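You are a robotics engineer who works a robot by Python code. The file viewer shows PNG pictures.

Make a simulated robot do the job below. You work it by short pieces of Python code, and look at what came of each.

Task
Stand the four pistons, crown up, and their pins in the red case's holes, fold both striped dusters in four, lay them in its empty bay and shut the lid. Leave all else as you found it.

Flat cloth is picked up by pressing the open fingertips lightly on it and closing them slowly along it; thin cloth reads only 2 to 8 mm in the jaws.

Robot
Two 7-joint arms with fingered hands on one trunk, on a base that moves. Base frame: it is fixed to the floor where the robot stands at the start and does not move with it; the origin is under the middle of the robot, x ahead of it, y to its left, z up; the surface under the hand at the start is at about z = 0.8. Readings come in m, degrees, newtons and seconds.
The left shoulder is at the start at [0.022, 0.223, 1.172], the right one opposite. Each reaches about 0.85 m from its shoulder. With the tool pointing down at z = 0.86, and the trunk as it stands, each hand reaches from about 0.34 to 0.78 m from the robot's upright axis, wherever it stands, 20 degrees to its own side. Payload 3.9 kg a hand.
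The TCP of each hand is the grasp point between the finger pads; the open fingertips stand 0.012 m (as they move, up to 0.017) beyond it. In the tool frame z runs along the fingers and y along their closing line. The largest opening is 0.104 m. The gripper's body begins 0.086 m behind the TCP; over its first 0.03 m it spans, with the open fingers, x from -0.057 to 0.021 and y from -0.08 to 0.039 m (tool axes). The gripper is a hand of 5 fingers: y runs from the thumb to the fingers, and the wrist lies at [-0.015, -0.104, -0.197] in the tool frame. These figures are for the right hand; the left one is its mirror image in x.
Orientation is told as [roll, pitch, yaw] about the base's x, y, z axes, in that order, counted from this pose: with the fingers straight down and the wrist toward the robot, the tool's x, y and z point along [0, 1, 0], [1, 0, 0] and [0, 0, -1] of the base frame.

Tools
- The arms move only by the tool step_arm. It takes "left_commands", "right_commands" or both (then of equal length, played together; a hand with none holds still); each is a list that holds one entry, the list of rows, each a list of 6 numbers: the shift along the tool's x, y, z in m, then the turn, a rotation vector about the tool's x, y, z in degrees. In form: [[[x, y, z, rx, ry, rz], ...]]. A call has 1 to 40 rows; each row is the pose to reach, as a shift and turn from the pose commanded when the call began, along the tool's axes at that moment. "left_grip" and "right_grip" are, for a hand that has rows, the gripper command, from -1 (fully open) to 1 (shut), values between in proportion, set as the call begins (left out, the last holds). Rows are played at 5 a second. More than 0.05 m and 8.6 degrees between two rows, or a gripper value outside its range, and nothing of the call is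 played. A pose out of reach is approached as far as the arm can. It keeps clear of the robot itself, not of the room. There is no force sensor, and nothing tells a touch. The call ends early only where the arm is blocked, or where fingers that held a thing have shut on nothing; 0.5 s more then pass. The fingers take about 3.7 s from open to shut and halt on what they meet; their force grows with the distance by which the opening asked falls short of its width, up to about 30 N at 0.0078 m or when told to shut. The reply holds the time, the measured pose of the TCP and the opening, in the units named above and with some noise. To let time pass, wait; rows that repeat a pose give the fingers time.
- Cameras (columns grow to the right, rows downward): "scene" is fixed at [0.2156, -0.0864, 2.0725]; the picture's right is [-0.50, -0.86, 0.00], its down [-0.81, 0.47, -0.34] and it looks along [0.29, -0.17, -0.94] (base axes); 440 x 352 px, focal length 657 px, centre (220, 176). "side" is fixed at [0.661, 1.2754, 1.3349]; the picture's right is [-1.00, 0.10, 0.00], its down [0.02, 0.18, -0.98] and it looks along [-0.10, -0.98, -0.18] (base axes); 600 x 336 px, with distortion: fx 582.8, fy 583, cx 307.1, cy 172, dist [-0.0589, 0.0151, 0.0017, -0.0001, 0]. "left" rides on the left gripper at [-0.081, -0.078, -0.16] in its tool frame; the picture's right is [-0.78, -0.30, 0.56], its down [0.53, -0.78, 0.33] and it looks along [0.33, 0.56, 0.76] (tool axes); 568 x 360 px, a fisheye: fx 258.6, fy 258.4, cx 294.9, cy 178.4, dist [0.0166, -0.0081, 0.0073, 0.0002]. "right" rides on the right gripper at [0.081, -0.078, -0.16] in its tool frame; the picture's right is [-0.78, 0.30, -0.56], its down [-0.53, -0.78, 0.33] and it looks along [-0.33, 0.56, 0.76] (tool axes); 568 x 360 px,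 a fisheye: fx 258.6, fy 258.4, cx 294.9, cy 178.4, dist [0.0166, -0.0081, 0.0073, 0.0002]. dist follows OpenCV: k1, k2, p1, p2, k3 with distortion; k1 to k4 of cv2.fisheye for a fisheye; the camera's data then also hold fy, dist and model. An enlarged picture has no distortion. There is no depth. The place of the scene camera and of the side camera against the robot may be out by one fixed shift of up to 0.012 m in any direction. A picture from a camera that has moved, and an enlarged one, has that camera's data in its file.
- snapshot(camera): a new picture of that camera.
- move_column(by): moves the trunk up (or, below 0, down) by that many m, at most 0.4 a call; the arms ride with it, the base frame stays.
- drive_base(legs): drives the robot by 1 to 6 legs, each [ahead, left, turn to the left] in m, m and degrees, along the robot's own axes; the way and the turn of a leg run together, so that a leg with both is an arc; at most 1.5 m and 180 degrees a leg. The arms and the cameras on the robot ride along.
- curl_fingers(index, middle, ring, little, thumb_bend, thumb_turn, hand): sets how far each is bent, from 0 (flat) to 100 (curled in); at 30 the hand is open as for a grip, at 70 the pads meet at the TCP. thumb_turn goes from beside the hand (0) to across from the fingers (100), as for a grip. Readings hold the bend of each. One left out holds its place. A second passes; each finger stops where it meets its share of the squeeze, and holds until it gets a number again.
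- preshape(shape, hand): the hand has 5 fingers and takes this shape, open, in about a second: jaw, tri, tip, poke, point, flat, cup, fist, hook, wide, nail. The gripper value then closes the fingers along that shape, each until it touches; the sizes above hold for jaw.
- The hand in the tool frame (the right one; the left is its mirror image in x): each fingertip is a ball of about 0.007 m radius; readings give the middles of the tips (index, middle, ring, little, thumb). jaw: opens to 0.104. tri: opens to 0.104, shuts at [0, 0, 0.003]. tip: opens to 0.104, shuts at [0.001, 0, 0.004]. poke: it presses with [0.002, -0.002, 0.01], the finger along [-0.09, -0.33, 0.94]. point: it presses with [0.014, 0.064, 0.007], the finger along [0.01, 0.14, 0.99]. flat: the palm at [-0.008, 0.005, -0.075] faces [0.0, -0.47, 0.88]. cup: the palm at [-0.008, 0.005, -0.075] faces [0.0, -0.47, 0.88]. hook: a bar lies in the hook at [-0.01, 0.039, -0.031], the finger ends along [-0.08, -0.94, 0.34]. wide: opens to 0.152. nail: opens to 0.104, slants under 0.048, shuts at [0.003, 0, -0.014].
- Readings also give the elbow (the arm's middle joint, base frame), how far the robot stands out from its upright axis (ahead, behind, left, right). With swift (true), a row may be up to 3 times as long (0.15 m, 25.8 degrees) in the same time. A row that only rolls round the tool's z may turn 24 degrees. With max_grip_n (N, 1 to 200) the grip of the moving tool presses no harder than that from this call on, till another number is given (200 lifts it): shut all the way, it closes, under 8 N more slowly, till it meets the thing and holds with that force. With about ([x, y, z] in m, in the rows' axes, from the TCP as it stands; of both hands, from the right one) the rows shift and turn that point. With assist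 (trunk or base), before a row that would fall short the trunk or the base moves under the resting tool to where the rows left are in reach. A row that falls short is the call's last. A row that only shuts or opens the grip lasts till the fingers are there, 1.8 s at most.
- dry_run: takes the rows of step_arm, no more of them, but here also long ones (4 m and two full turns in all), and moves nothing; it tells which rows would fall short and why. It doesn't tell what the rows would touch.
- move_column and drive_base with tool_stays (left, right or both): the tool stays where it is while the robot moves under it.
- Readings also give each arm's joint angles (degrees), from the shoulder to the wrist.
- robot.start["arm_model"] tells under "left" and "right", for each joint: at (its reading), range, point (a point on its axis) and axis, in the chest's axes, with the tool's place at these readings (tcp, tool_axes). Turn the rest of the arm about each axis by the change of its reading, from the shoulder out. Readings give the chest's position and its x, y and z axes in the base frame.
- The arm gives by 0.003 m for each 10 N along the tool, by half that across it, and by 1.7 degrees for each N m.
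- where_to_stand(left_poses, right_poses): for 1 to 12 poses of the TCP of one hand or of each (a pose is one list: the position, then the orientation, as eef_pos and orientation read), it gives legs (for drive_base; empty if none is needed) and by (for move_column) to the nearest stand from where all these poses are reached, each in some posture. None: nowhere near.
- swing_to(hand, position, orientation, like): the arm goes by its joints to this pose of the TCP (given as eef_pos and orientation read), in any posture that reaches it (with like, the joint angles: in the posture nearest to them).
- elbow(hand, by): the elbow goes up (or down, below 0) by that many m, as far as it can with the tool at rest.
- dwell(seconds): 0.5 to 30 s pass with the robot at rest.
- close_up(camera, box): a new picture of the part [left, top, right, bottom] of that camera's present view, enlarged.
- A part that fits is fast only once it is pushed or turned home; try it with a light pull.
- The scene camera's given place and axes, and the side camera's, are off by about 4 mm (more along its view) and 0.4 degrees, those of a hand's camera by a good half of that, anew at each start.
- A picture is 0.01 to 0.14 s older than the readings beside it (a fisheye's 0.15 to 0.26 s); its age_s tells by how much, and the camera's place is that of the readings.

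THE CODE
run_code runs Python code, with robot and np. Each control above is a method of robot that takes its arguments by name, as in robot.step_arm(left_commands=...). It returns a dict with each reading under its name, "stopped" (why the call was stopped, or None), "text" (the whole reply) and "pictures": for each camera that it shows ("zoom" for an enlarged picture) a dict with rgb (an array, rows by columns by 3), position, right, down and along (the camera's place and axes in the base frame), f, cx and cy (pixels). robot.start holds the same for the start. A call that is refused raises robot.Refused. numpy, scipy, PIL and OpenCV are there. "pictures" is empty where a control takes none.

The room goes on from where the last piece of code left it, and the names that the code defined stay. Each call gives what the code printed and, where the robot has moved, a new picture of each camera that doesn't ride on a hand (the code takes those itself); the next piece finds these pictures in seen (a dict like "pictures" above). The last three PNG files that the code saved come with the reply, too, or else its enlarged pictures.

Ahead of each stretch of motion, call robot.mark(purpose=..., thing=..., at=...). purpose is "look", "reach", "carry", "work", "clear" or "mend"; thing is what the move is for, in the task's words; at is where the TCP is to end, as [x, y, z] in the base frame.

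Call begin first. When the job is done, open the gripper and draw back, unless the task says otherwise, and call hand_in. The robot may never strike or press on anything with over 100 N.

Request:
begin()

```text
The code runs in /workdir/runs/start0.
time: 0.0
left_eef_pos: [0.5393, 0.0416, 1.0984]
left_orientation: [-0.1, 0.0, 0.1]
left_width: 0.1036
left_shape: jaw
left_bend: [30.0, 30.0, 30.0, 30.0, 30.0, 97.0]
left_fingertips: [[-0.0064, 0.0583, 0.0028], [0.01, 0.058, 0.0043], [0.0276, 0.0606, -0.0005], [0.0427, 0.0572, -0.0192], [-0.0005, -0.0586, 0.0022]]
left_joint angles: [97.0, 21.9, -73.9, 93.4, -119.6, 94.1, -113.7]
left_elbow: [0.331, 0.327, 1.203]
right_eef_pos: [0.3174, -0.3003, 1.1152]
right_orientation: [0.1, 0.1, -0.1]
right_width: 0.1037
right_shape: jaw
right_bend: [30.0, 30.0, 30.0, 30.0, 30.0, 97.0]
right_fingertips: [[0.0061, 0.0577, 0.0024], [-0.0113, 0.0593, 0.0042], [-0.0279, 0.0601, -0.0004], [-0.0425, 0.0576, -0.0198], [-0.0001, -0.0595, 0.0012]]
right_joint angles: [22.7, 140.0, -6.8, 139.9, 109.0, -37.7, 45.3]
right_elbow: [-0.047, -0.436, 1.413]
trunk travel left (down, up): [-0.288, 0.103]
robot x, y, heading: [0.0007, 0.003, 0.1]
stands out: [0.62, 0.37, 0.4, 0.52]
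chest position: [-0.018, -0.0012, 1.1733]
chest axes: [[0.9992, 0.0, -0.0404], [0.0, 1.0, 0.001], [0.0404, -0.001, 0.9992]]
at 0 s; pictures: scene, side
```

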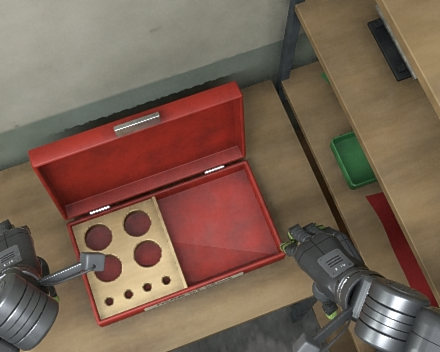

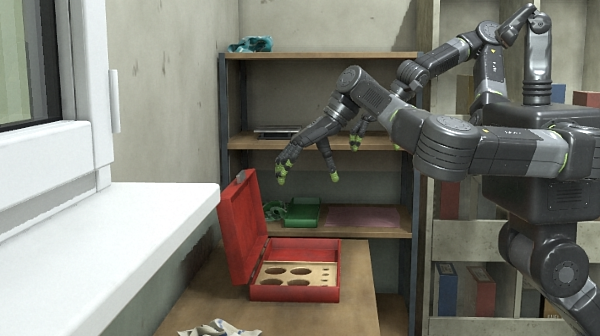

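```python
import numpy as np, cv2, json
from PIL import Image
print(robot.start.keys())
for k,v in robot.start.items():
    if k not in ('pictures','text'): print(k, v)
for c,p in robot.start['pictures'].items():
    print(c,{k:v for k,v in p.items() if k!='rgb'})
def save(p,name,scale=1):
    im=Image.fromarray(np.asarray(p['rgb']).astype(np.uint8))
    if scale!=1: im=im.resize((int(im.width*scale),int(im.height*scale)),Image.LANCZOS)
    im.save(name)
L=robot.snapshot(camera='left'); R=robot.snapshot(camera='right')
print(L['text'])
save(L['pictures']['left'],'l.png',2); save(R['pictures']['right'],'r.png',2)
print({k:v for k,v in L['pictures']['left'].items() if k!='rgb'})
```

```text
dict_keys(['stopped', 'text', 'time', 'left_eef_pos', 'left_orientation', 'left_width', 'left_shape', 'left_bend', 'left_fingertips', 'left_joint angles', 'left_elbow', 'right_eef_pos', 'right_orientation', 'right_width', 'right_shape', 'right_bend', 'right_fingertips', 'right_joint angles', 'right_elbow', 'trunk travel left (down, up)', 'robot x, y, heading', 'stands out', 'chest position', 'chest axes', 'pictures', 'arm_model'])
stopped None
time 0.0
left_eef_pos [0.5393, 0.0416, 1.0984]
left_orientation [-0.1, 0.0, 0.1]
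left_width 0.1036
left_shape jaw
left_bend [30.0, 30.0, 30.0, 30.0, 30.0, 97.0]
left_fingertips [[-0.0064, 0.0583, 0.0028], [0.01, 0.058, 0.0043], [0.0276, 0.0606, -0.0005], [0.0427, 0.0572, -0.0192], [-0.0005, -0.0586, 0.0022]]
left_joint angles [97.0, 21.9, -73.9, 93.4, -119.6, 94.1, -113.7]
left_elbow [0.331, 0.327, 1.203]
right_eef_pos [0.3174, -0.3003, 1.1152]
right_orientation [0.1, 0.1, -0.1]
right_width 0.1037
right_shape jaw
right_bend [30.0, 30.0, 30.0, 30.0, 30.0, 97.0]
right_fingertips [[0.0061, 0.0577, 0.0024], [-0.0113, 0.0593, 0.0042], [-0.0279, 0.0601, -0.0004], [-0.0425, 0.0576, -0.0198], [-0.0001, -0.0595, 0.0012]]
right_joint angles [22.7, 140.0, -6.8, 139.9, 109.0, -37.7, 45.3]
right_elbow [-0.047, -0.436, 1.413]
trunk travel left (down, up) [-0.288, 0.103]
robot x, y, heading [0.0007, 0.003, 0.1]
stands out [0.62, 0.37, 0.4, 0.52]
chest position [-0.018, -0.0012, 1.1733]
chest axes [[0.9992, 0.0, -0.0404], [0.0, 1.0, 0.001], [0.0404, -0.001, 0.9992]]
arm_model {'left': {'at': [97.0, 21.9, -73.87, 93.43, -119.6, 94.13, -113.7], 'range': [[-66.0, 170.0], [-23.0, 147.0], [-147.0, 147.0], [2.0, 144.0], [-164.0, 164.0], [-115.0, 115.0], [-172.0, 172.0]], 'point': [[0.0396, 0.1547, 0.0004], [0.0396, 0.2242, 0.0004], [0.1301, 0.2609, 0.0115], [0.3477, 0.3286, 0.0438], [0.3922, 0.2468, 0.0767], [0.4469, 0.0593, 0.1411], [0.4818, 0.0592, 0.0986]], 'axis': [[0.0, -1.0, 0.001], [-0.1222, 0.001, 0.9925], [-0.9209, -0.373, -0.113], [0.2202, -0.2588, -0.9405], [-0.2659, 0.9117, -0.3131], [0.7072, 0.4052, 0.5793], [-0.6343, 0.0016, 0.7731]], 'slides': [False, False, False, False, False, False, False], 'tcp': [0.5594, 0.0438, -0.0516], 'tool_axes': [[-0.0017, 1.0, -0.0035], [0.9991, 0.0018, 0.0413], [0.0413, -0.0034, -0.9991]]}, 'right': {'at': [22.67, 139.97, -6.83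, 139.94, 108.97, -37.71, 45.31], 'range': [[-66.0, 170.0], [-23.0, 147.0], [-147.0, 147.0], [2.0, 144.0], [-164.0, 164.0], [-115.0, 115.0], [-172.0, 172.0]], 'point': [[0.0396, -0.1523, 0.0008], [0.0396, -0.2219, 0.0008], [0.0105, -0.285, 0.0703], [-0.0383, -0.4341, 0.2387], [0.0531, -0.4019, 0.2197], [0.2248, -0.3128, 0.1497], [0.2596, -0.3128, 0.1072]], 'axis': [[0.0, -1.0, 0.001], [-0.9226, -0.0004, -0.3857], [-0.2954, -0.6424, 0.7072], [-0.1365, 0.761, 0.6343], [0.8346, 0.4332, -0.3402], [0.5491, -0.7041, 0.4503], [0.6331, -0.0013, -0.774]], 'slides': [False, False, False, False, False, False, False], 'tcp': [0.337, -0.298, -0.0432], 'tool_axes': [[0.0017, 1.0, -0.0003], [0.9992, -0.0017, 0.0398], [0.0398, -0.0004, -0.9992]]}}
scene {'position': array([ 0.2156, -0.0864,  2.0725]), 'right': array([-0.5025, -0.8646,  0.    ]), 'down': array([-0.813 ,  0.4725, -0.3404]), 'along': array([ 0.2943, -0.1711, -0.9403]), 'f': 656.8, 'cx': 220.0, 'cy': 176.0, 'age_s': 0.055}
right {'position': array([ 0.2407, -0.2205,  1.2755]), 'right': array([ 0.2967, -0.7776,  0.5543]), 'down': array([-0.7788, -0.533 , -0.3307]), 'along': array([ 0.5526, -0.3336, -0.7637]), 'f': 258.6, 'cx': 294.9, 'cy': 178.4, 'fy': 258.4, 'dist': array([ 0.0166, -0.0081,  0.0073,  0.0002]), 'model': 'fisheye', 'age_s': 0.246}
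left {'position': array([ 0.4614, -0.0387,  1.2585]), 'right': array([-0.2957, -0.7774, -0.5551]), 'down': array([-0.7787,  0.5328, -0.3314]), 'along': array([ 0.5534,  0.3343, -0.7628]), 'f': 258.6, 'cx': 294.9, 'cy': 178.4, 'fy': 258.4, 'dist': array([ 0.0166, -0.0081,  0.0073,  0.0002]), 'model': 'fisheye', 'age_s': 0.195}
side {'position': array([0.661 , 1.2754, 1.3349]), 'right': array([-0.9953,  0.0971,  0.    ]), 'down': array([ 0.0173,  0.1771, -0.984 ]), 'along': array([-0.0955, -0.9794, -0.1779]), 'f': 582.8, 'cx': 307.1, 'cy': 172.0, 'fy': 583.0, 'dist': array([-0.0589,  0.0151,  0.0017, -0.0001,  0.    ]), 'model': 'radial', 'age_s': 0.032}
taken
{'position': array([ 0.4614, -0.0387,  1.2585]), 'right': array([-0.2957, -0.7774, -0.5551]), 'down': array([-0.7787,  0.5328, -0.3314]), 'along': array([ 0.5534,  0.3343, -0.7628]), 'f': 258.6, 'cx': 294.9, 'cy': 178.4, 'fy': 258.4, 'dist': array([ 0.0166, -0.0081,  0.0073,  0.0002]), 'model': 'fisheye', 'age_s': 0.195}
at 0 s; pictures: l.png, r.png
```

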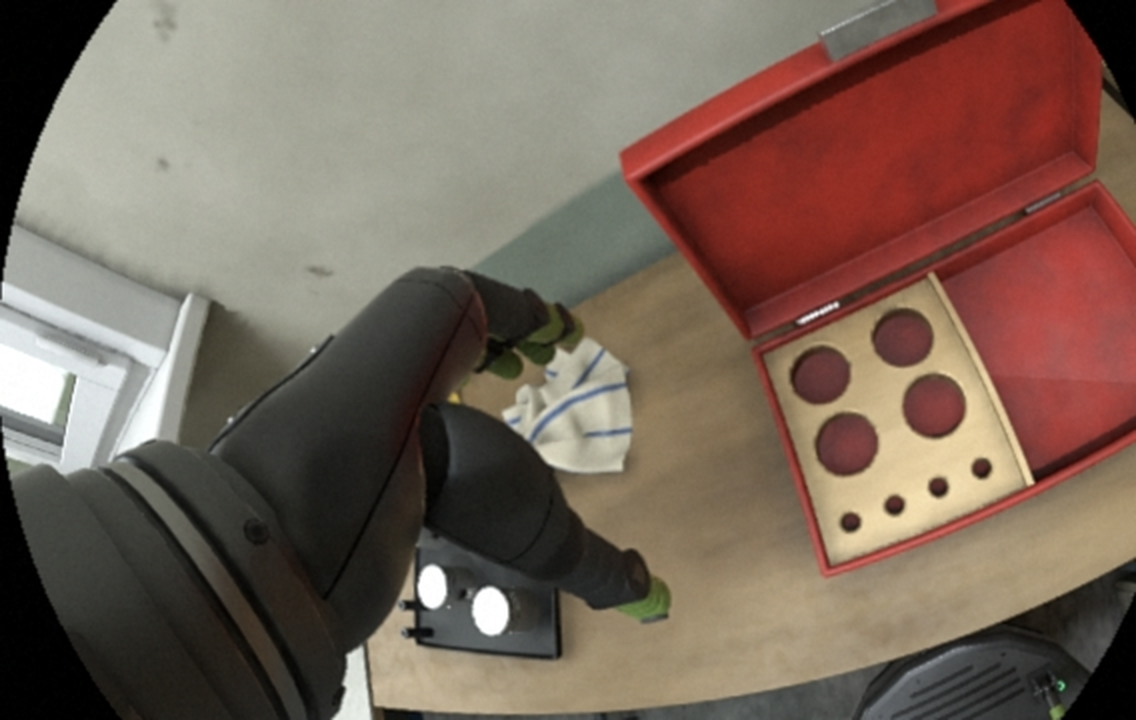

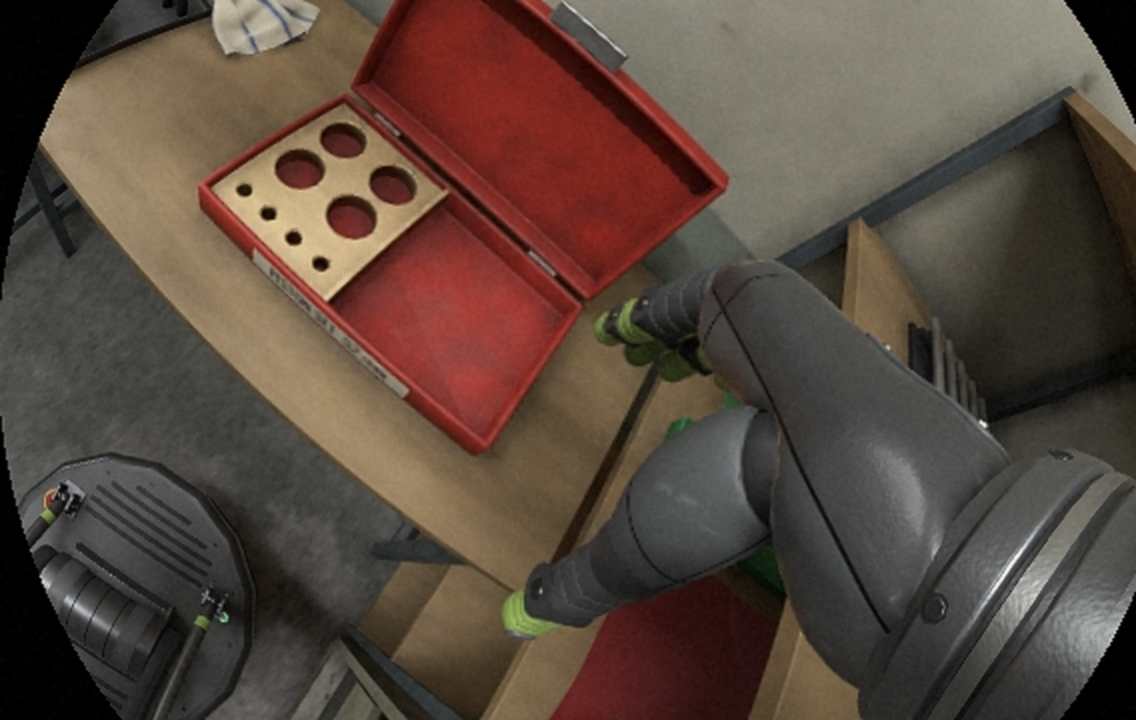

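```python
def zoom(cam,box,name,scale=1):
    r=robot.close_up(camera=cam,box=box); p=r['pictures']['zoom']; save(p,name,scale); return p
z1=zoom('side',[150,220,400,336],'z1.png')
z2=zoom('side',[200,20,450,260],'z2.png')
z3=zoom('left',[170,140,340,350],'z3.png')
for z in (z1,z2,z3): print(z['rgb'].shape,{k:v for k,v in z.items() if k!='rgb'})
```

```text
(332, 600, 3) {'position': array([0.661 , 1.2754, 1.3349]), 'right': array([-0.9953,  0.0971,  0.    ]), 'down': array([ 0.0173,  0.1771, -0.984 ]), 'along': array([-0.0955, -0.9794, -0.1779]), 'f': 1389.2, 'cx': 377.2, 'cy': -88.1, 'age_s': 0.032}
(332, 600, 3) {'position': array([0.661 , 1.2754, 1.3349]), 'right': array([-0.9953,  0.0971,  0.    ]), 'down': array([ 0.0173,  0.1771, -0.984 ]), 'along': array([-0.0955, -0.9794, -0.1779]), 'f': 800.3, 'cx': 275.0, 'cy': 210.5, 'age_s': 0.032}
(568, 568, 3) {'position': array([ 0.4614, -0.0387,  1.2585]), 'right': array([-0.2957, -0.7774, -0.5551]), 'down': array([-0.7787,  0.5328, -0.3314]), 'along': array([ 0.5534,  0.3343, -0.7628]), 'f': 558.4, 'cx': 400.0, 'cy': 90.2, 'age_s': 0.195}
at 0 s; pictures: z1.png, z2.png, z3.png
```

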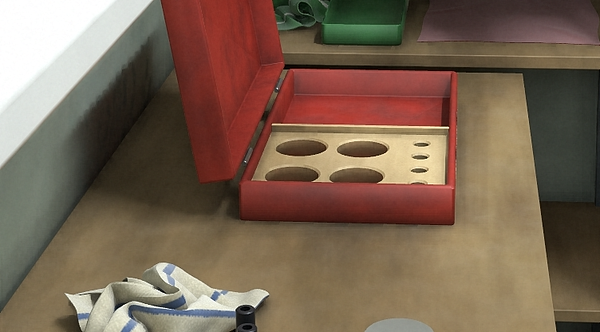

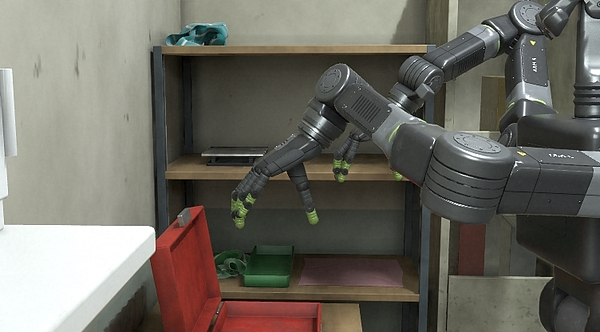

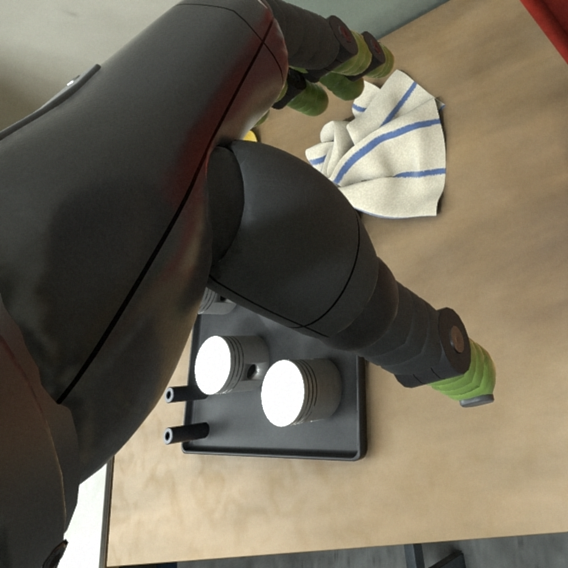

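```python
from scipy.spatial.transform import Rotation as Rot
def proj(p,X):
    X=np.asarray(X,float); d=X-np.asarray(p['position'])
    x=d@np.asarray(p['right']); y=d@np.asarray(p['down']); z=d@np.asarray(p['along'])
    fy=p.get('fy',p['f']); m=p.get('model')
    if m=='fisheye':
        r=np.hypot(x,y); th=np.arctan2(r,z); k=p['dist']
        td=th*(1+k[0]*th**2+k[1]*th**4+k[2]*th**6+k[3]*th**8)
        s=td/np.maximum(r,1e-9); a=x*s; b=y*s
    else:
        zz=np.where(z>1e-6,z,np.nan); a=x/zz; b=y/zz
        if m=='radial':
            k=p['dist']; r2=a*a+b*b; s=1+k[0]*r2+k[1]*r2**2+k[4]*r2**3
            a,b=a*s+2*k[2]*a*b+k[3]*(r2+2*a*a), b*s+k[2]*(r2+2*b*b)+2*k[3]*a*b
    return np.stack([p['cx']+p['f']*a,p['cy']+fy*b],-1)
def ray(p,u,v):
    fy=p.get('fy',p['f']); a=(u-p['cx'])/p['f']; b=(v-p['cy'])/fy; m=p.get('model')
    if m=='fisheye':
        td=np.hypot(a,b); th=td; k=p['dist']
        for _ in range(20): th=td/(1+k[0]*th**2+k[1]*th**4+k[2]*th**6+k[3]*th**8)
        d=np.array([a/max(td,1e-9)*np.sin(th),b/max(td,1e-9)*np.sin(th),np.cos(th)])
    elif m=='radial':
        k=p['dist']; x,y=a,b
        for _ in range(20):
            r2=x*x+y*y; s=1+k[0]*r2+k[1]*r2**2+k[4]*r2**3
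            x=(a-(2*k[2]*x*y+k[3]*(r2+2*x*x)))/s; y=(b-(k[2]*(r2+2*y*y)+2*k[3]*x*y))/s
        d=np.array([x,y,1.])
    else: d=np.array([a,b,1.])
    D=d[0]*np.asarray(p['right'])+d[1]*np.asarray(p['down'])+d[2]*np.asarray(p['along'])
    return D/np.linalg.norm(D)
def onz(p,u,v,z):
    D=ray(p,u,v); o=np.asarray(p['position']); return o+D*(z-o[2])/D[2]
def tri(obs):
    A=np.zeros((3,3)); b=np.zeros(3)
    for p,u,v in obs:
        D=ray(p,u,v); M=np.eye(3)-np.outer(D,D); A+=M; b+=M@np.asarray(p['position'])
    X=np.linalg.solve(A,b)
    return X,[float(np.linalg.norm(np.cross(X-np.asarray(p['position']),ray(p,u,v)))) for p,u,v in obs]
def ortho(p,x0,x1,y0,y1,z,res=0.001,name=None,grid=0.05):
    # picture: up = +x, left = +y
    H=int(round((x1-x0)/res)); W=int(round((y1-y0)/res))
    xs=x1-(np.arange(H)+.5)*res; ys=y1-(np.arange(W)+.5)*res
    X=np.stack(np.broadcast_arrays(xs[:,None],ys[None,:],np.full((H,W),z)),-1)
    uv=np.nan_to_num(proj(p,X),nan=-100).astype(np.float32)
    im=cv2.remap(np.asarray(p['rgb']).astype(np.uint8),uv[...,0]-0.5,uv[...,1]-0.5,cv2.INTER_CUBIC)
    im=np.ascontiguousarray(im)
    if grid:
        ov=im.copy()
        for gx in np.arange(np.ceil(x0/grid-1e-9)*grid,x1,grid):
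            r=int(round((x1-gx)/res)); cv2.line(ov,(0,r),(W,r),(0,255,255),1); cv2.putText(im,'%.2f'%gx,(2,r-2),0,0.4,(255,255,0),1); cv2.putText(ov,'%.2f'%gx,(2,r-2),0,0.4,(255,255,0),1)
        for gy in np.arange(np.ceil(y0/grid-1e-9)*grid,y1,grid):
            c=int(round((y1-gy)/res)); cv2.line(ov,(c,0),(c,H),(0,255,255),1); cv2.putText(im,'%.2f'%gy,(c+2,12),0,0.4,(255,255,0),1); cv2.putText(ov,'%.2f'%gy,(c+2,12),0,0.4,(255,255,0),1)
        im=cv2.addWeighted(im,0.7,ov,0.3,0)
    if name: Image.fromarray(im).save(name)
    return im
S0=robot.start['pictures']; L0=L['pictures']['left']; R0=R['pictures']['right']
ortho(L0,0.2,0.95,-0.5,1.0,0.8,0.0012,'o1.png',0.1)
ortho(S0['scene'],0.2,0.95,-0.7,0.3,0.8,0.001,'o2.png',0.1)
ortho(R0,0.2,0.95,-0.5,1.0,0.8,0.0012,'o3.png',0.1)
```

```text
at 0 s; pictures: o1.png, o2.png, o3.png
```

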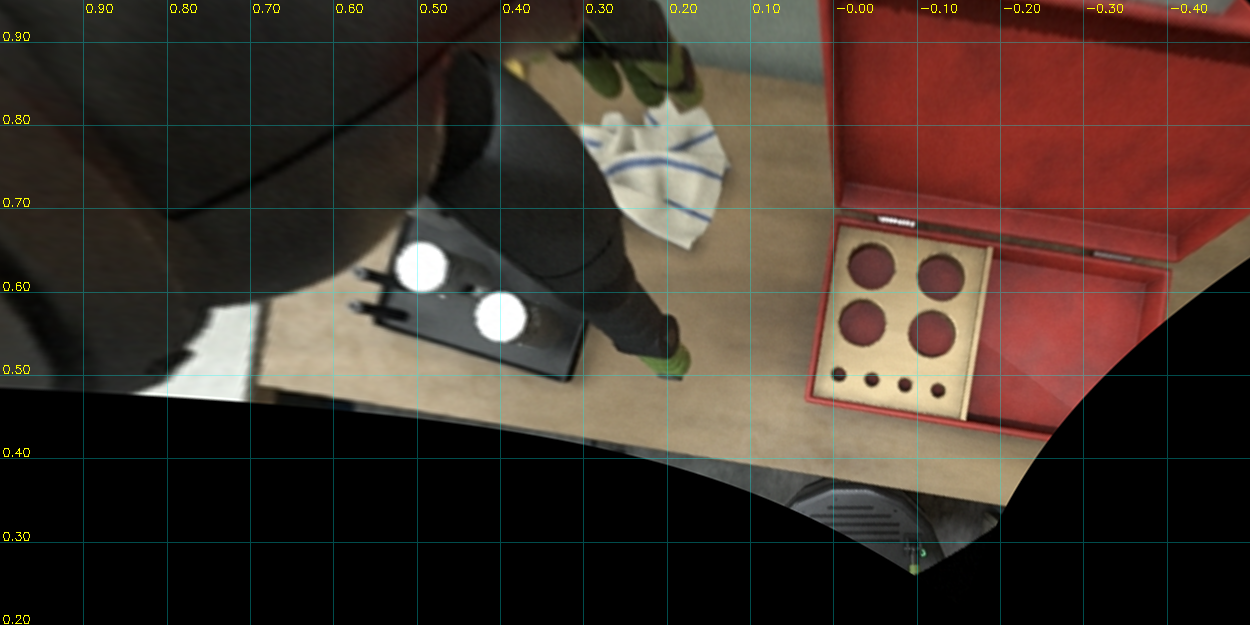

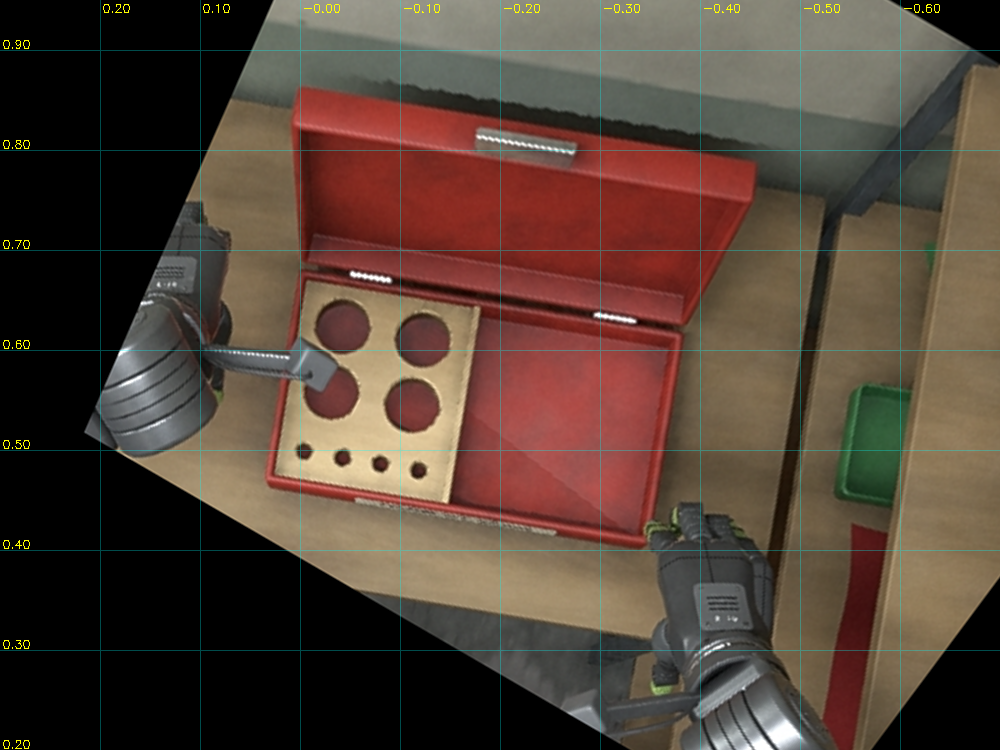

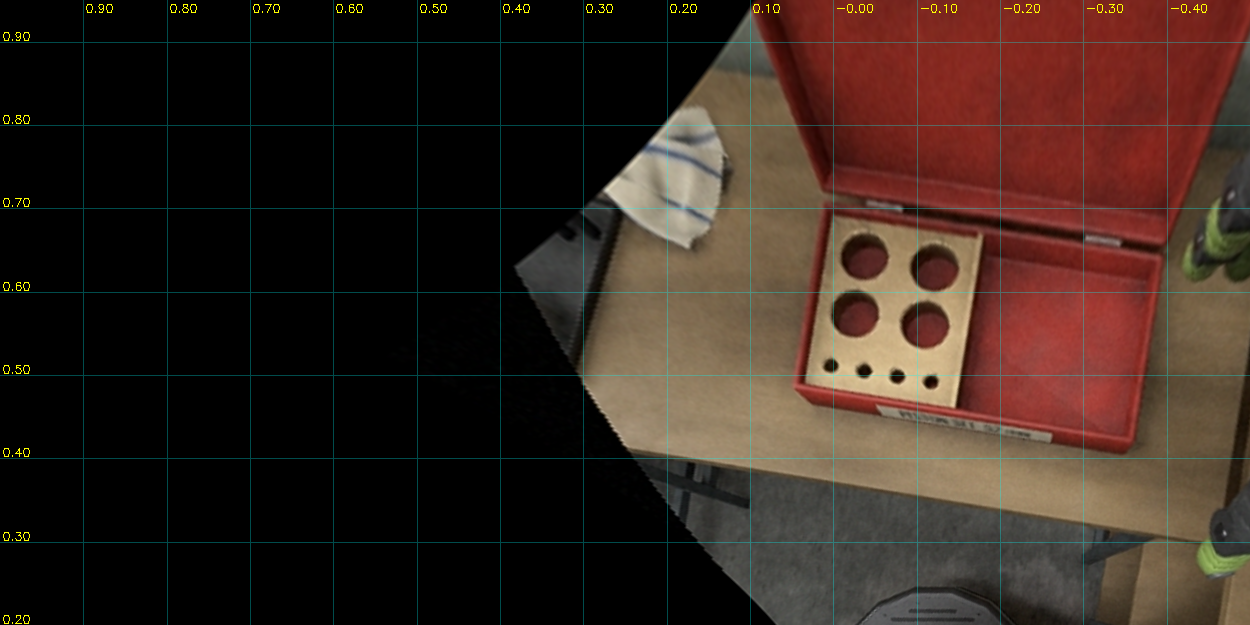

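```python
z1=zoom('side',[170,280,280,336],'z1.png',1.6)
z2=zoom('left',[215,150,330,250],'z2.png',1.6)
z3=zoom('right',[60,0,180,60],'z3.png',1.6)
```

```text
at 0 s; pictures: z1.png, z2.png, z3.png
```

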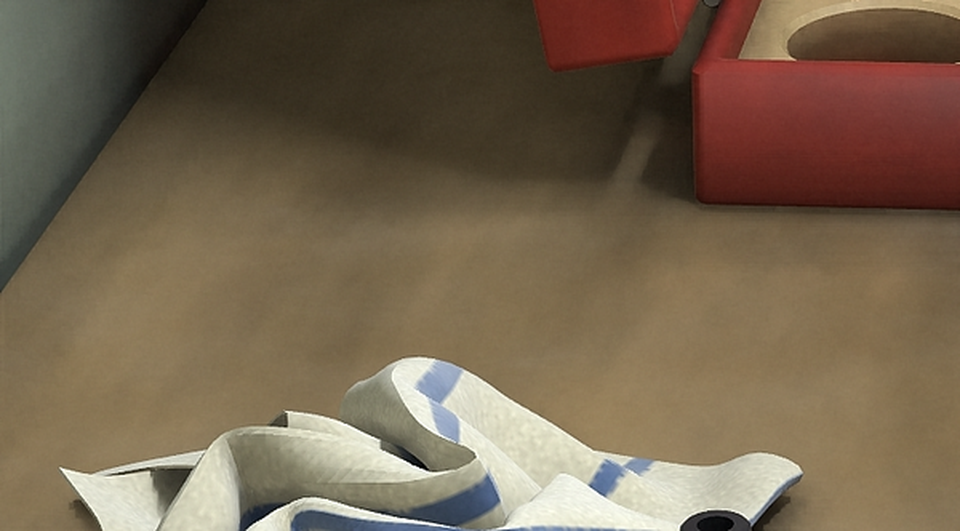

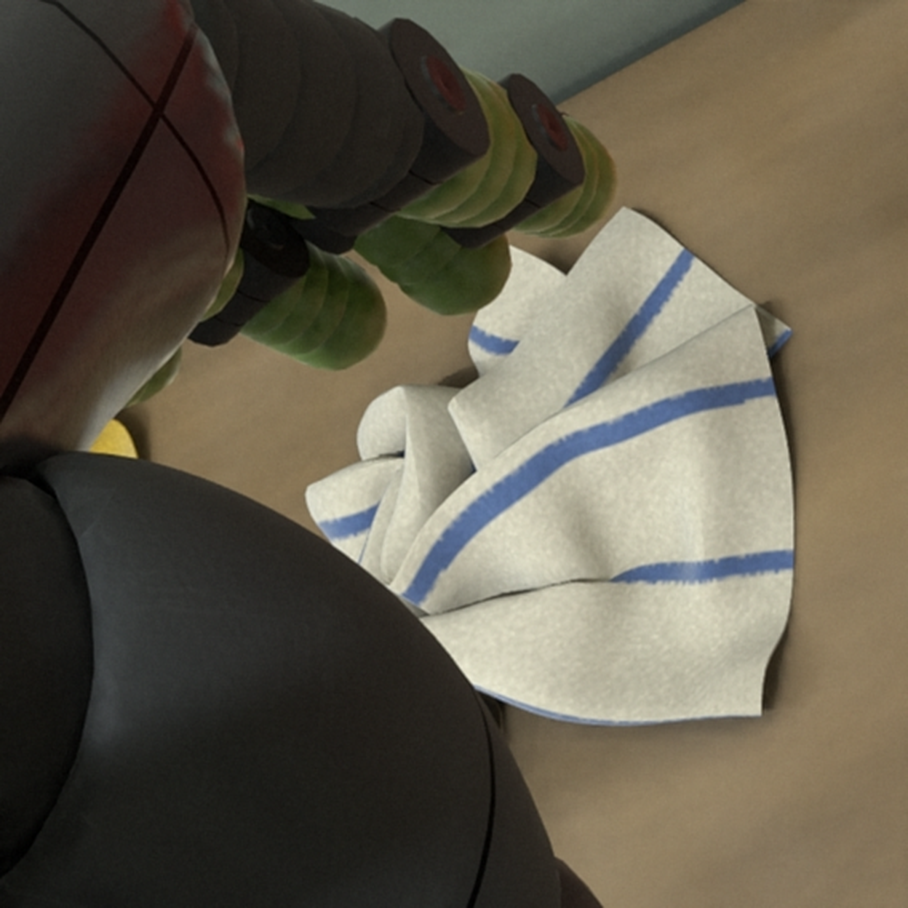

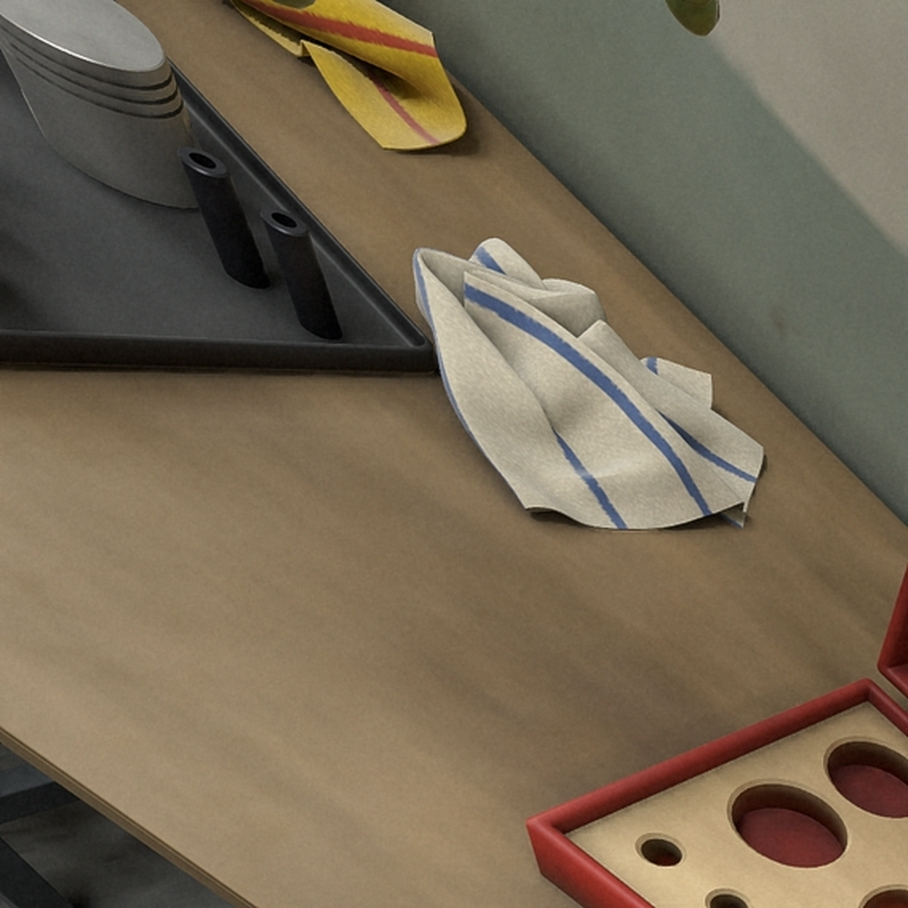

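```python
z1=zoom('side',[220,20,320,76],'z1.png',1.6)
z2=zoom('side',[240,170,420,260],'z2.png',1.6)
z3=zoom('side',[380,120,600,336],'z3.png',1.6)
```

```text
at 0 s; pictures: z1.png, z2.png, z3.png
```

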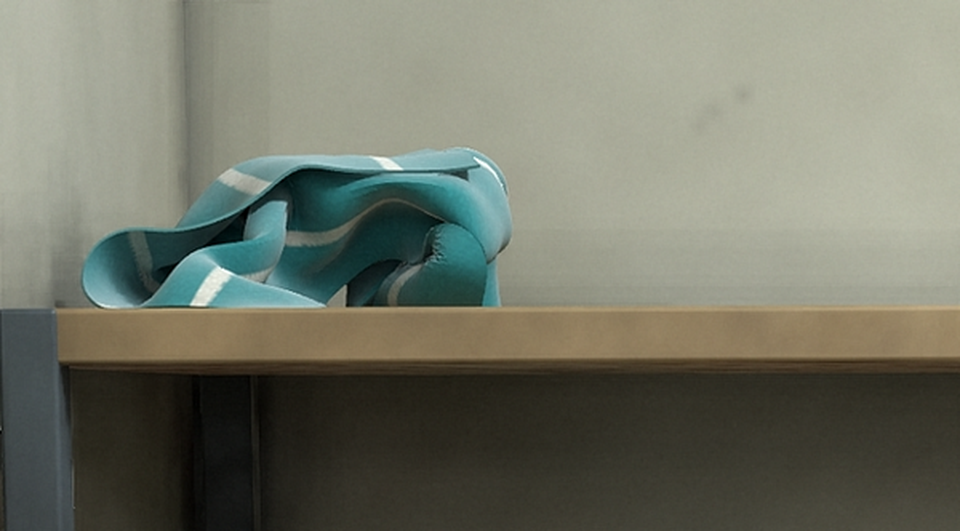

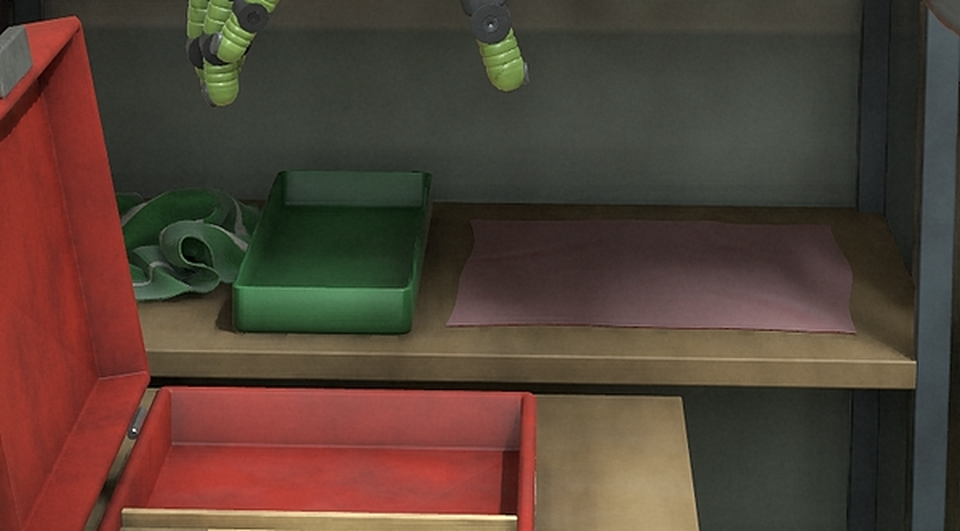

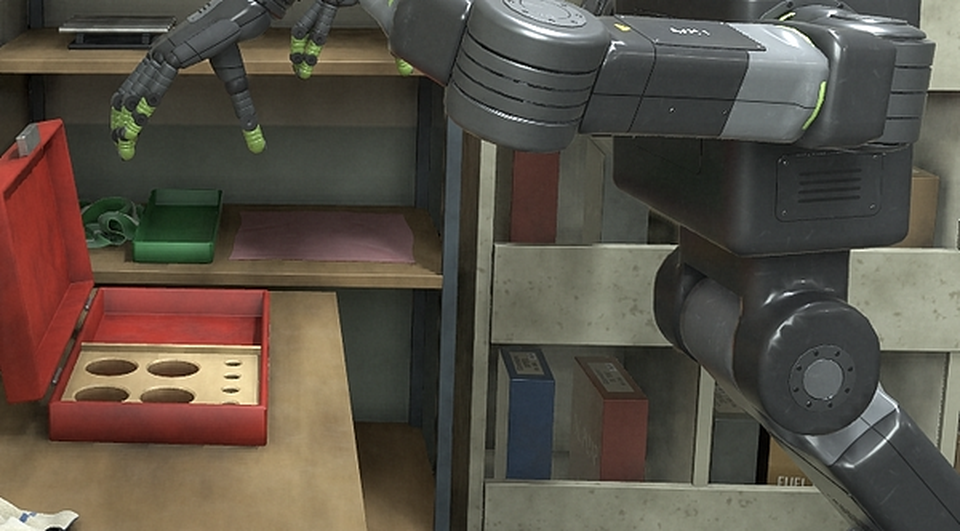

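```python
zs=zoom('scene',[60,190,200,330],'z1.png',2)
zl=zoom('left',[370,130,525,290],'z2.png',1.6)
zr=zoom('right',[95,40,230,160],'z3.png',1.6)
zside=robot.close_up(camera='side',box=[245,235,345,305])['pictures']['zoom']
for z in (zs,zl,zr,zside): print(z['rgb'].shape,{k:v for k,v in z.items() if k in('f','cx','cy')})
print(tri([(S0['side'],220,185),(L0,105,150)]))
```

```text
(352, 440, 3) {'f': 1651.5, 'cx': 446.3, 'cy': -35.2}
(568, 568, 3) {'f': 553.9, 'cx': -166.3, 'cy': 177.3}
(568, 568, 3) {'f': 675.0, 'cx': 741.1, 'cy': 565.2}
(332, 600, 3) {'f': 2750.4, 'cx': 357.2, 'cy': -297.1}
(array([0.72891041, 0.25840192, 1.1611541 ]), [0.033513337810303453, 0.0335133378103038])
at 0 s; pictures: z1.png, z2.png, z3.png
```

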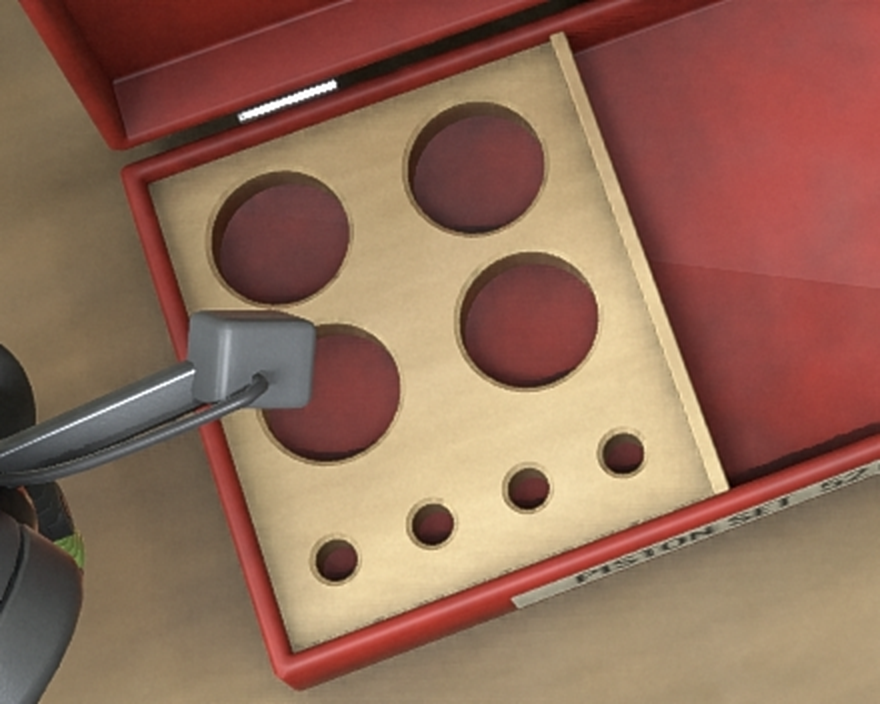

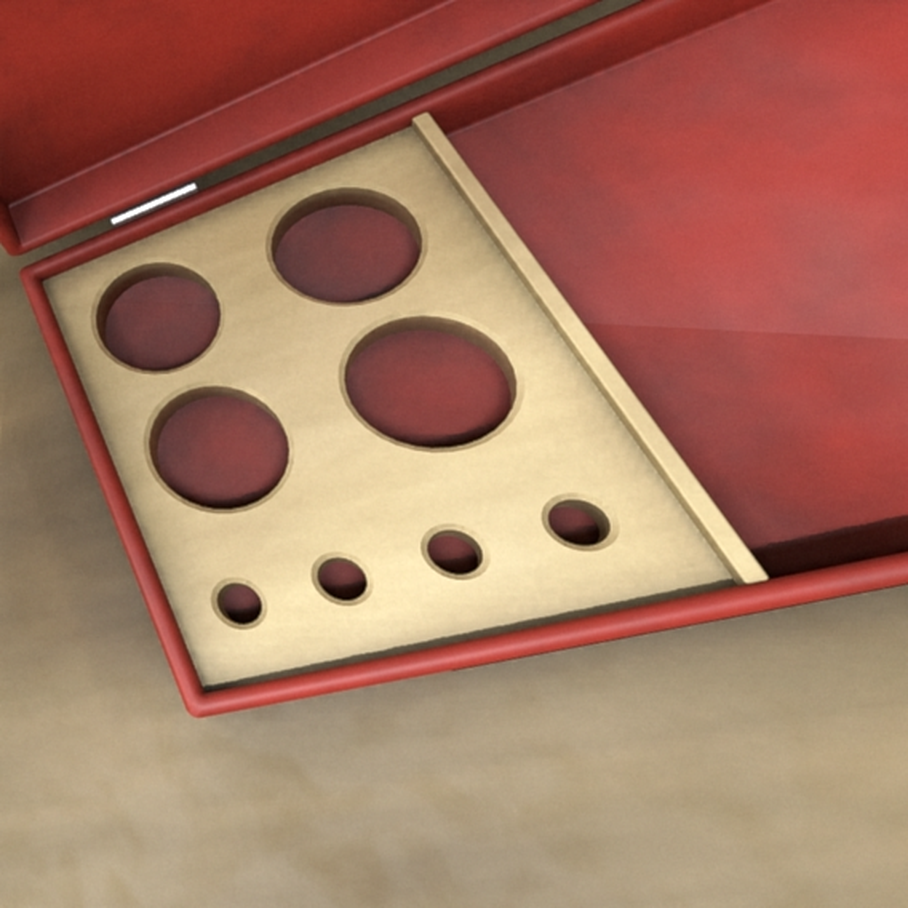

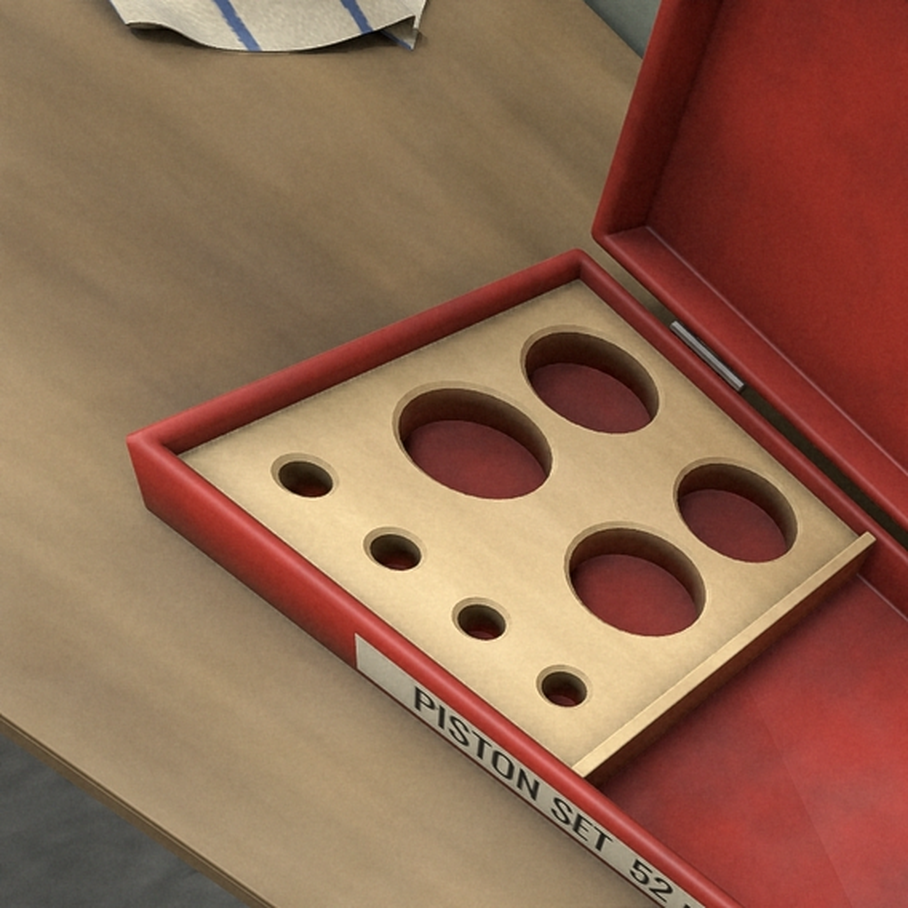

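```python
pts={'p1':((336,560),(239,604),(304,476)),'p2':((432,523),(342,579),(393,549)),'p3':((527,487),(452,552),(480,620)),'p4':((621,452),(577,521),(562,686)),
'div_back':((558,36),(421,117),(869,537)),'FL_top':((279,668),(190,708),(130,438)),'BL_top':((126,171),(24,272),(581,252))}
for k,(a,b,c) in pts.items():
    o=[(zs,a[0]/2,a[1]/2),(zl,b[0]/1.6,b[1]/1.6),(zr,c[0]/1.6,c[1]/1.6)]
    X,e=tri(o); X2,e2=tri(o[1:])
    print(k,X.round(4),np.round(e,4),'hands only',X2.round(4),np.round(e2,4), 'scene at that z', onz(*o[0],X2[2]).round(4))
print('duster corner', tri([(z2 if False else L0,312,235),(R0,113,26)]))
zw=zoom('left',[0,90,140,250],'z1.png',1.6)
zw2=zoom('side',[0,100,260,336],'z2.png',1.6)
zb=zoom('right',[0,180,260,360],'z3.png',1.6)
```

```text
p1 [ 0.4968 -0.0073  0.8242] [0.0035 0.0023 0.0013] hands only [ 0.4985 -0.0079  0.8245] [0.0006 0.0006] scene at that z [ 0.4935 -0.006   0.8245]
p2 [ 0.4909 -0.045   0.8239] [0.0034 0.0024 0.0011] hands only [ 0.4925 -0.0456  0.8241] [0.0007 0.0007] scene at that z [ 0.4878 -0.0436  0.8241]
p3 [ 0.4855 -0.0825  0.8218] [0.0035 0.0021 0.0014] hands only [ 0.4872 -0.0832  0.8217] [0.0003 0.0003] scene at that z [ 0.4823 -0.081   0.8217]
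p4 [ 0.4793 -0.1203  0.8226] [0.0039 0.0025 0.0014] hands only [ 0.4812 -0.1213  0.8222] [0.0005 0.0005] scene at that z [ 0.476  -0.1182  0.8222]
div_back [ 0.6342 -0.177   0.8358] [0.0041 0.003  0.0027] hands only [ 0.6401 -0.1787  0.83  ] [0.0005 0.0005] scene at that z [ 0.6323 -0.1756  0.83  ]
FL_top [0.4694 0.0296 0.8306] [0.0022 0.0024 0.001 ] hands only [0.4706 0.0295 0.8308] [0.0014 0.0014] scene at that z [0.4671 0.0298 0.8308]
BL_top [ 0.6682 -0.0064  0.8381] [0.0035 0.0018 0.0024] hands only [ 0.6725 -0.0063  0.8343] [0.0006 0.0006] scene at that z [ 0.6665 -0.0042  0.8343]
duster corner (array([0.64505507, 0.1667137 , 0.81172172]), [0.0006976975982830746, 0.0006976975982830166])
at 0 s; pictures: z1.png, z2.png, z3.png
```

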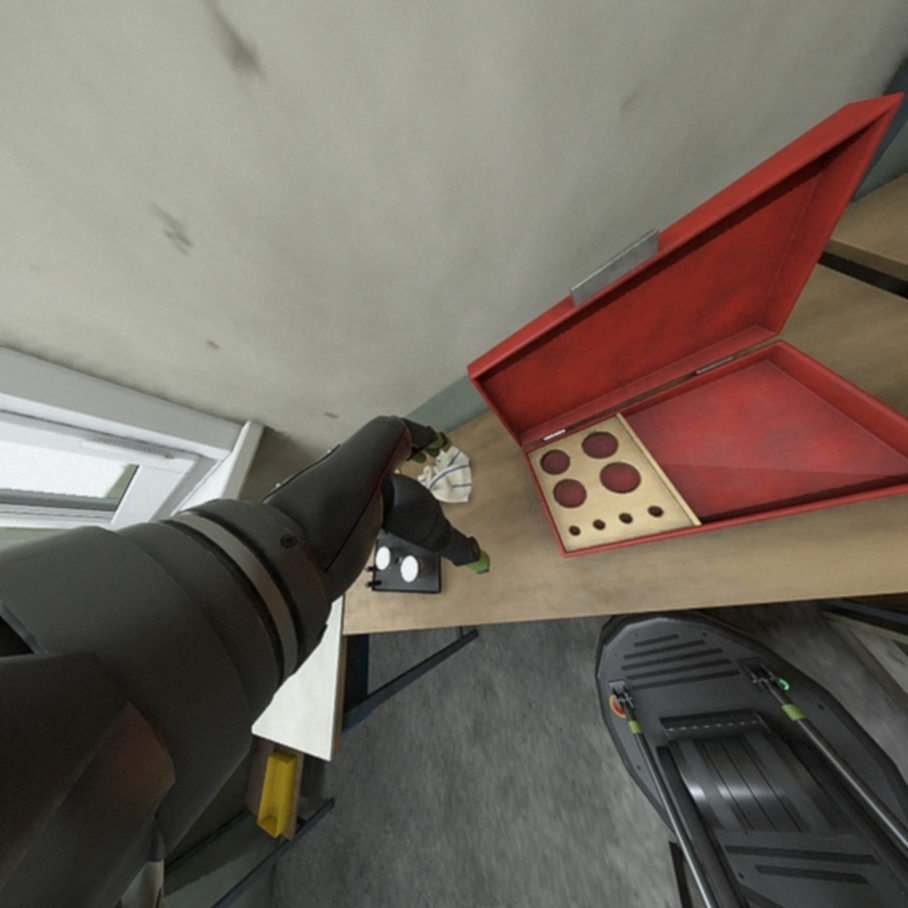

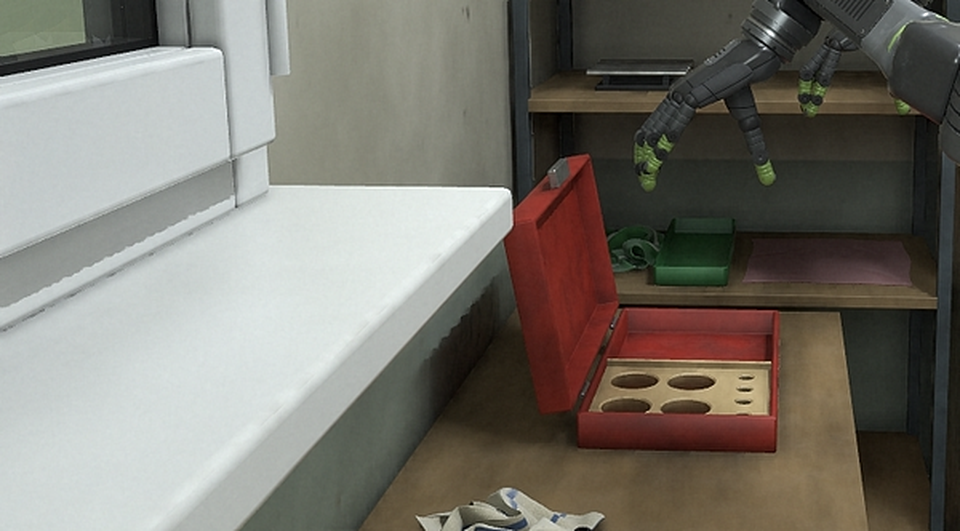

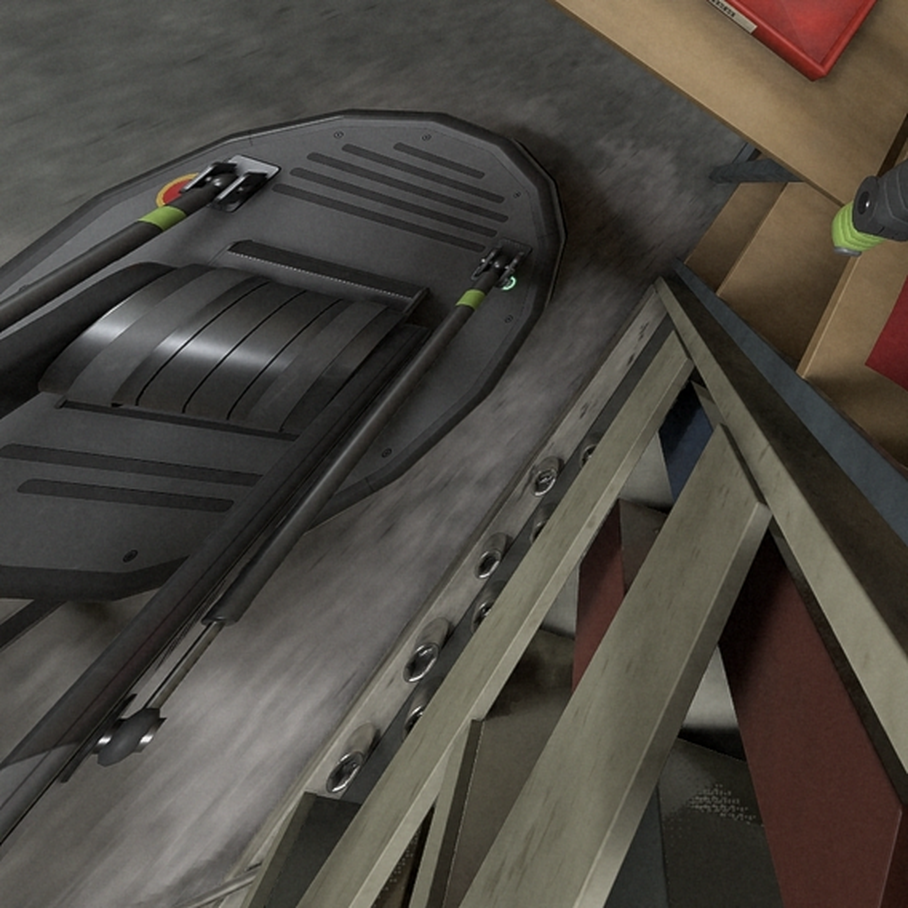

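```python
print('sill',tri([(zw,263/1.6,427/1.6),(zw2,511/1.6,190/1.6)]))
print('lid top-left outer',tri([(L0,311,77),(S0['scene'],30,151)]))
print('lid top-right',tri([(R0,364,90),(S0['scene'],237,83)]))
print('bench FR corner', tri([(zw2,840/1.6,312/1.6),(R0,262,296)]))
print('case FL bottom', tri([(zw2,776/1.6,451/1.6),(zr,146/1.6,507/1.6),(zs,297/2,688/2)]))
print('case FR top', tri([(zw2,778/1.6,311/1.6),(R0,243,224),(S0['scene'],285,256)]))
AM=robot.start['arm_model']
R_DOWN=np.array([[0,1,0],[1,0,0],[0,0,-1.]]).T
def rpy2R(o): return Rot.from_euler('xyz',o,degrees=True).as_matrix()@R_DOWN
def R2rpy(Rm): return Rot.from_matrix(Rm@R_DOWN.T).as_euler('xyz',degrees=True)
def fk(hand,q,full=False):
    m=AM[hand]; Rm=np.eye(3); t=np.zeros(3); P=[]; A=[]
    for i in range(7):
        a=np.array(m['axis'][i]); a=a/np.linalg.norm(a); p=np.array(m['point'][i])
        P.append(Rm@p+t); A.append(Rm@a)
        Ri=Rot.from_rotvec(a*np.radians(q[i]-m['at'][i])).as_matrix()
        t=t+Rm@(p-Ri@p); Rm=Rm@Ri
    pos=Rm@np.array(m['tcp'])+t; Rt=Rm@np.array(m['tool_axes']).T
    return (pos,Rt,np.array(P),np.array(A)) if full else (pos,Rt)
def chest(st): return np.array(st['chest position']),np.array(st['chest axes']).T
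def ik(hand,pos,Rm,q0,ch,it=150):
    c,Rc=ch; pt=Rc.T@(np.array(pos)-c); Rt=Rc.T@Rm; q=np.array(q0,float); rg=np.array(AM[hand]['range'])
    for _ in range(it):
        p,Rr,P,A=fk(hand,q,True)
        e=np.r_[pt-p,0.2*Rot.from_matrix(Rt@Rr.T).as_rotvec()]
        if np.linalg.norm(e)<2e-4: break
        J=np.r_[np.cross(A,p-P).T,0.2*A.T]
        w=np.ones(7)
        for _2 in range(3):
            Jw=J*w; dq=w*(Jw.T@np.linalg.solve(Jw@Jw.T+1e-4*np.eye(6),e)); dq=np.degrees(dq); dq*=min(1,10/max(1e-9,np.abs(dq).max()))
            bad=((q+dq<rg[:,0]+2)&(dq<0))|((q+dq>rg[:,1]-2)&(dq>0))
            if not bad.any(): break
            w[bad]=0
        q=np.clip(q+dq,rg[:,0]+2,rg[:,1]-2)
    p,Rr,P,A=fk(hand,q,True)
    return q,float(np.linalg.norm(e)),c+Rc@P[3]
st=robot.start
for hand in('left','right'):
    p,Rm=fk(hand,st[hand+'_joint angles']); c,Rc=chest(st); print(c+Rc@p, R2rpy(Rc@Rm))
yaw=-9
print(robot.where_to_stand(left_poses=[[0.68,0.45,0.86,0,0,yaw],[0.6,0.52,0.86,0,0,yaw],[0.61,-0.12,0.86,0,0,yaw],[0.48,-0.12,0.86,0,0,yaw],[0.82,0.42,0.82,0,0,yaw]])['text'])
```

```text
sill (array([0.72934468, 0.26166331, 1.16185871]), [0.032606343054874164, 0.032606343054873865])
lid top-left outer (array([ 0.73684414, -0.01860002,  1.04537458]), [0.0002053929162261875, 0.00020539291622616388])
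lid top-right (array([ 0.66996426, -0.38683266,  1.04908029]), [0.0017436599866751175, 0.0017436599866752422])
bench FR corner (array([ 0.30153215, -0.45040951,  0.80351287]), [0.0004346555637783809, 0.00043465556377838557])
case FL bottom (array([0.46409448, 0.02778716, 0.80186585]), [0.0015857761521365515, 0.001859943619275492, 0.0025002335634982257])
case FR top (array([ 0.40278483, -0.34144418,  0.84026368]), [0.003916831868322883, 0.004355320403779681, 0.006626238049944788])
[0.53902548 0.04269544 1.09902408] [-0.13800352 -0.04490964  0.11739173]
[ 0.3172454  -0.29918881  1.11672317] [ 0.02794292 -0.03933379 -0.11156926]
legs: [[0.225, 0.0, 0.0]]
by: -0.1
at 0 s; pictures: scene, side
```

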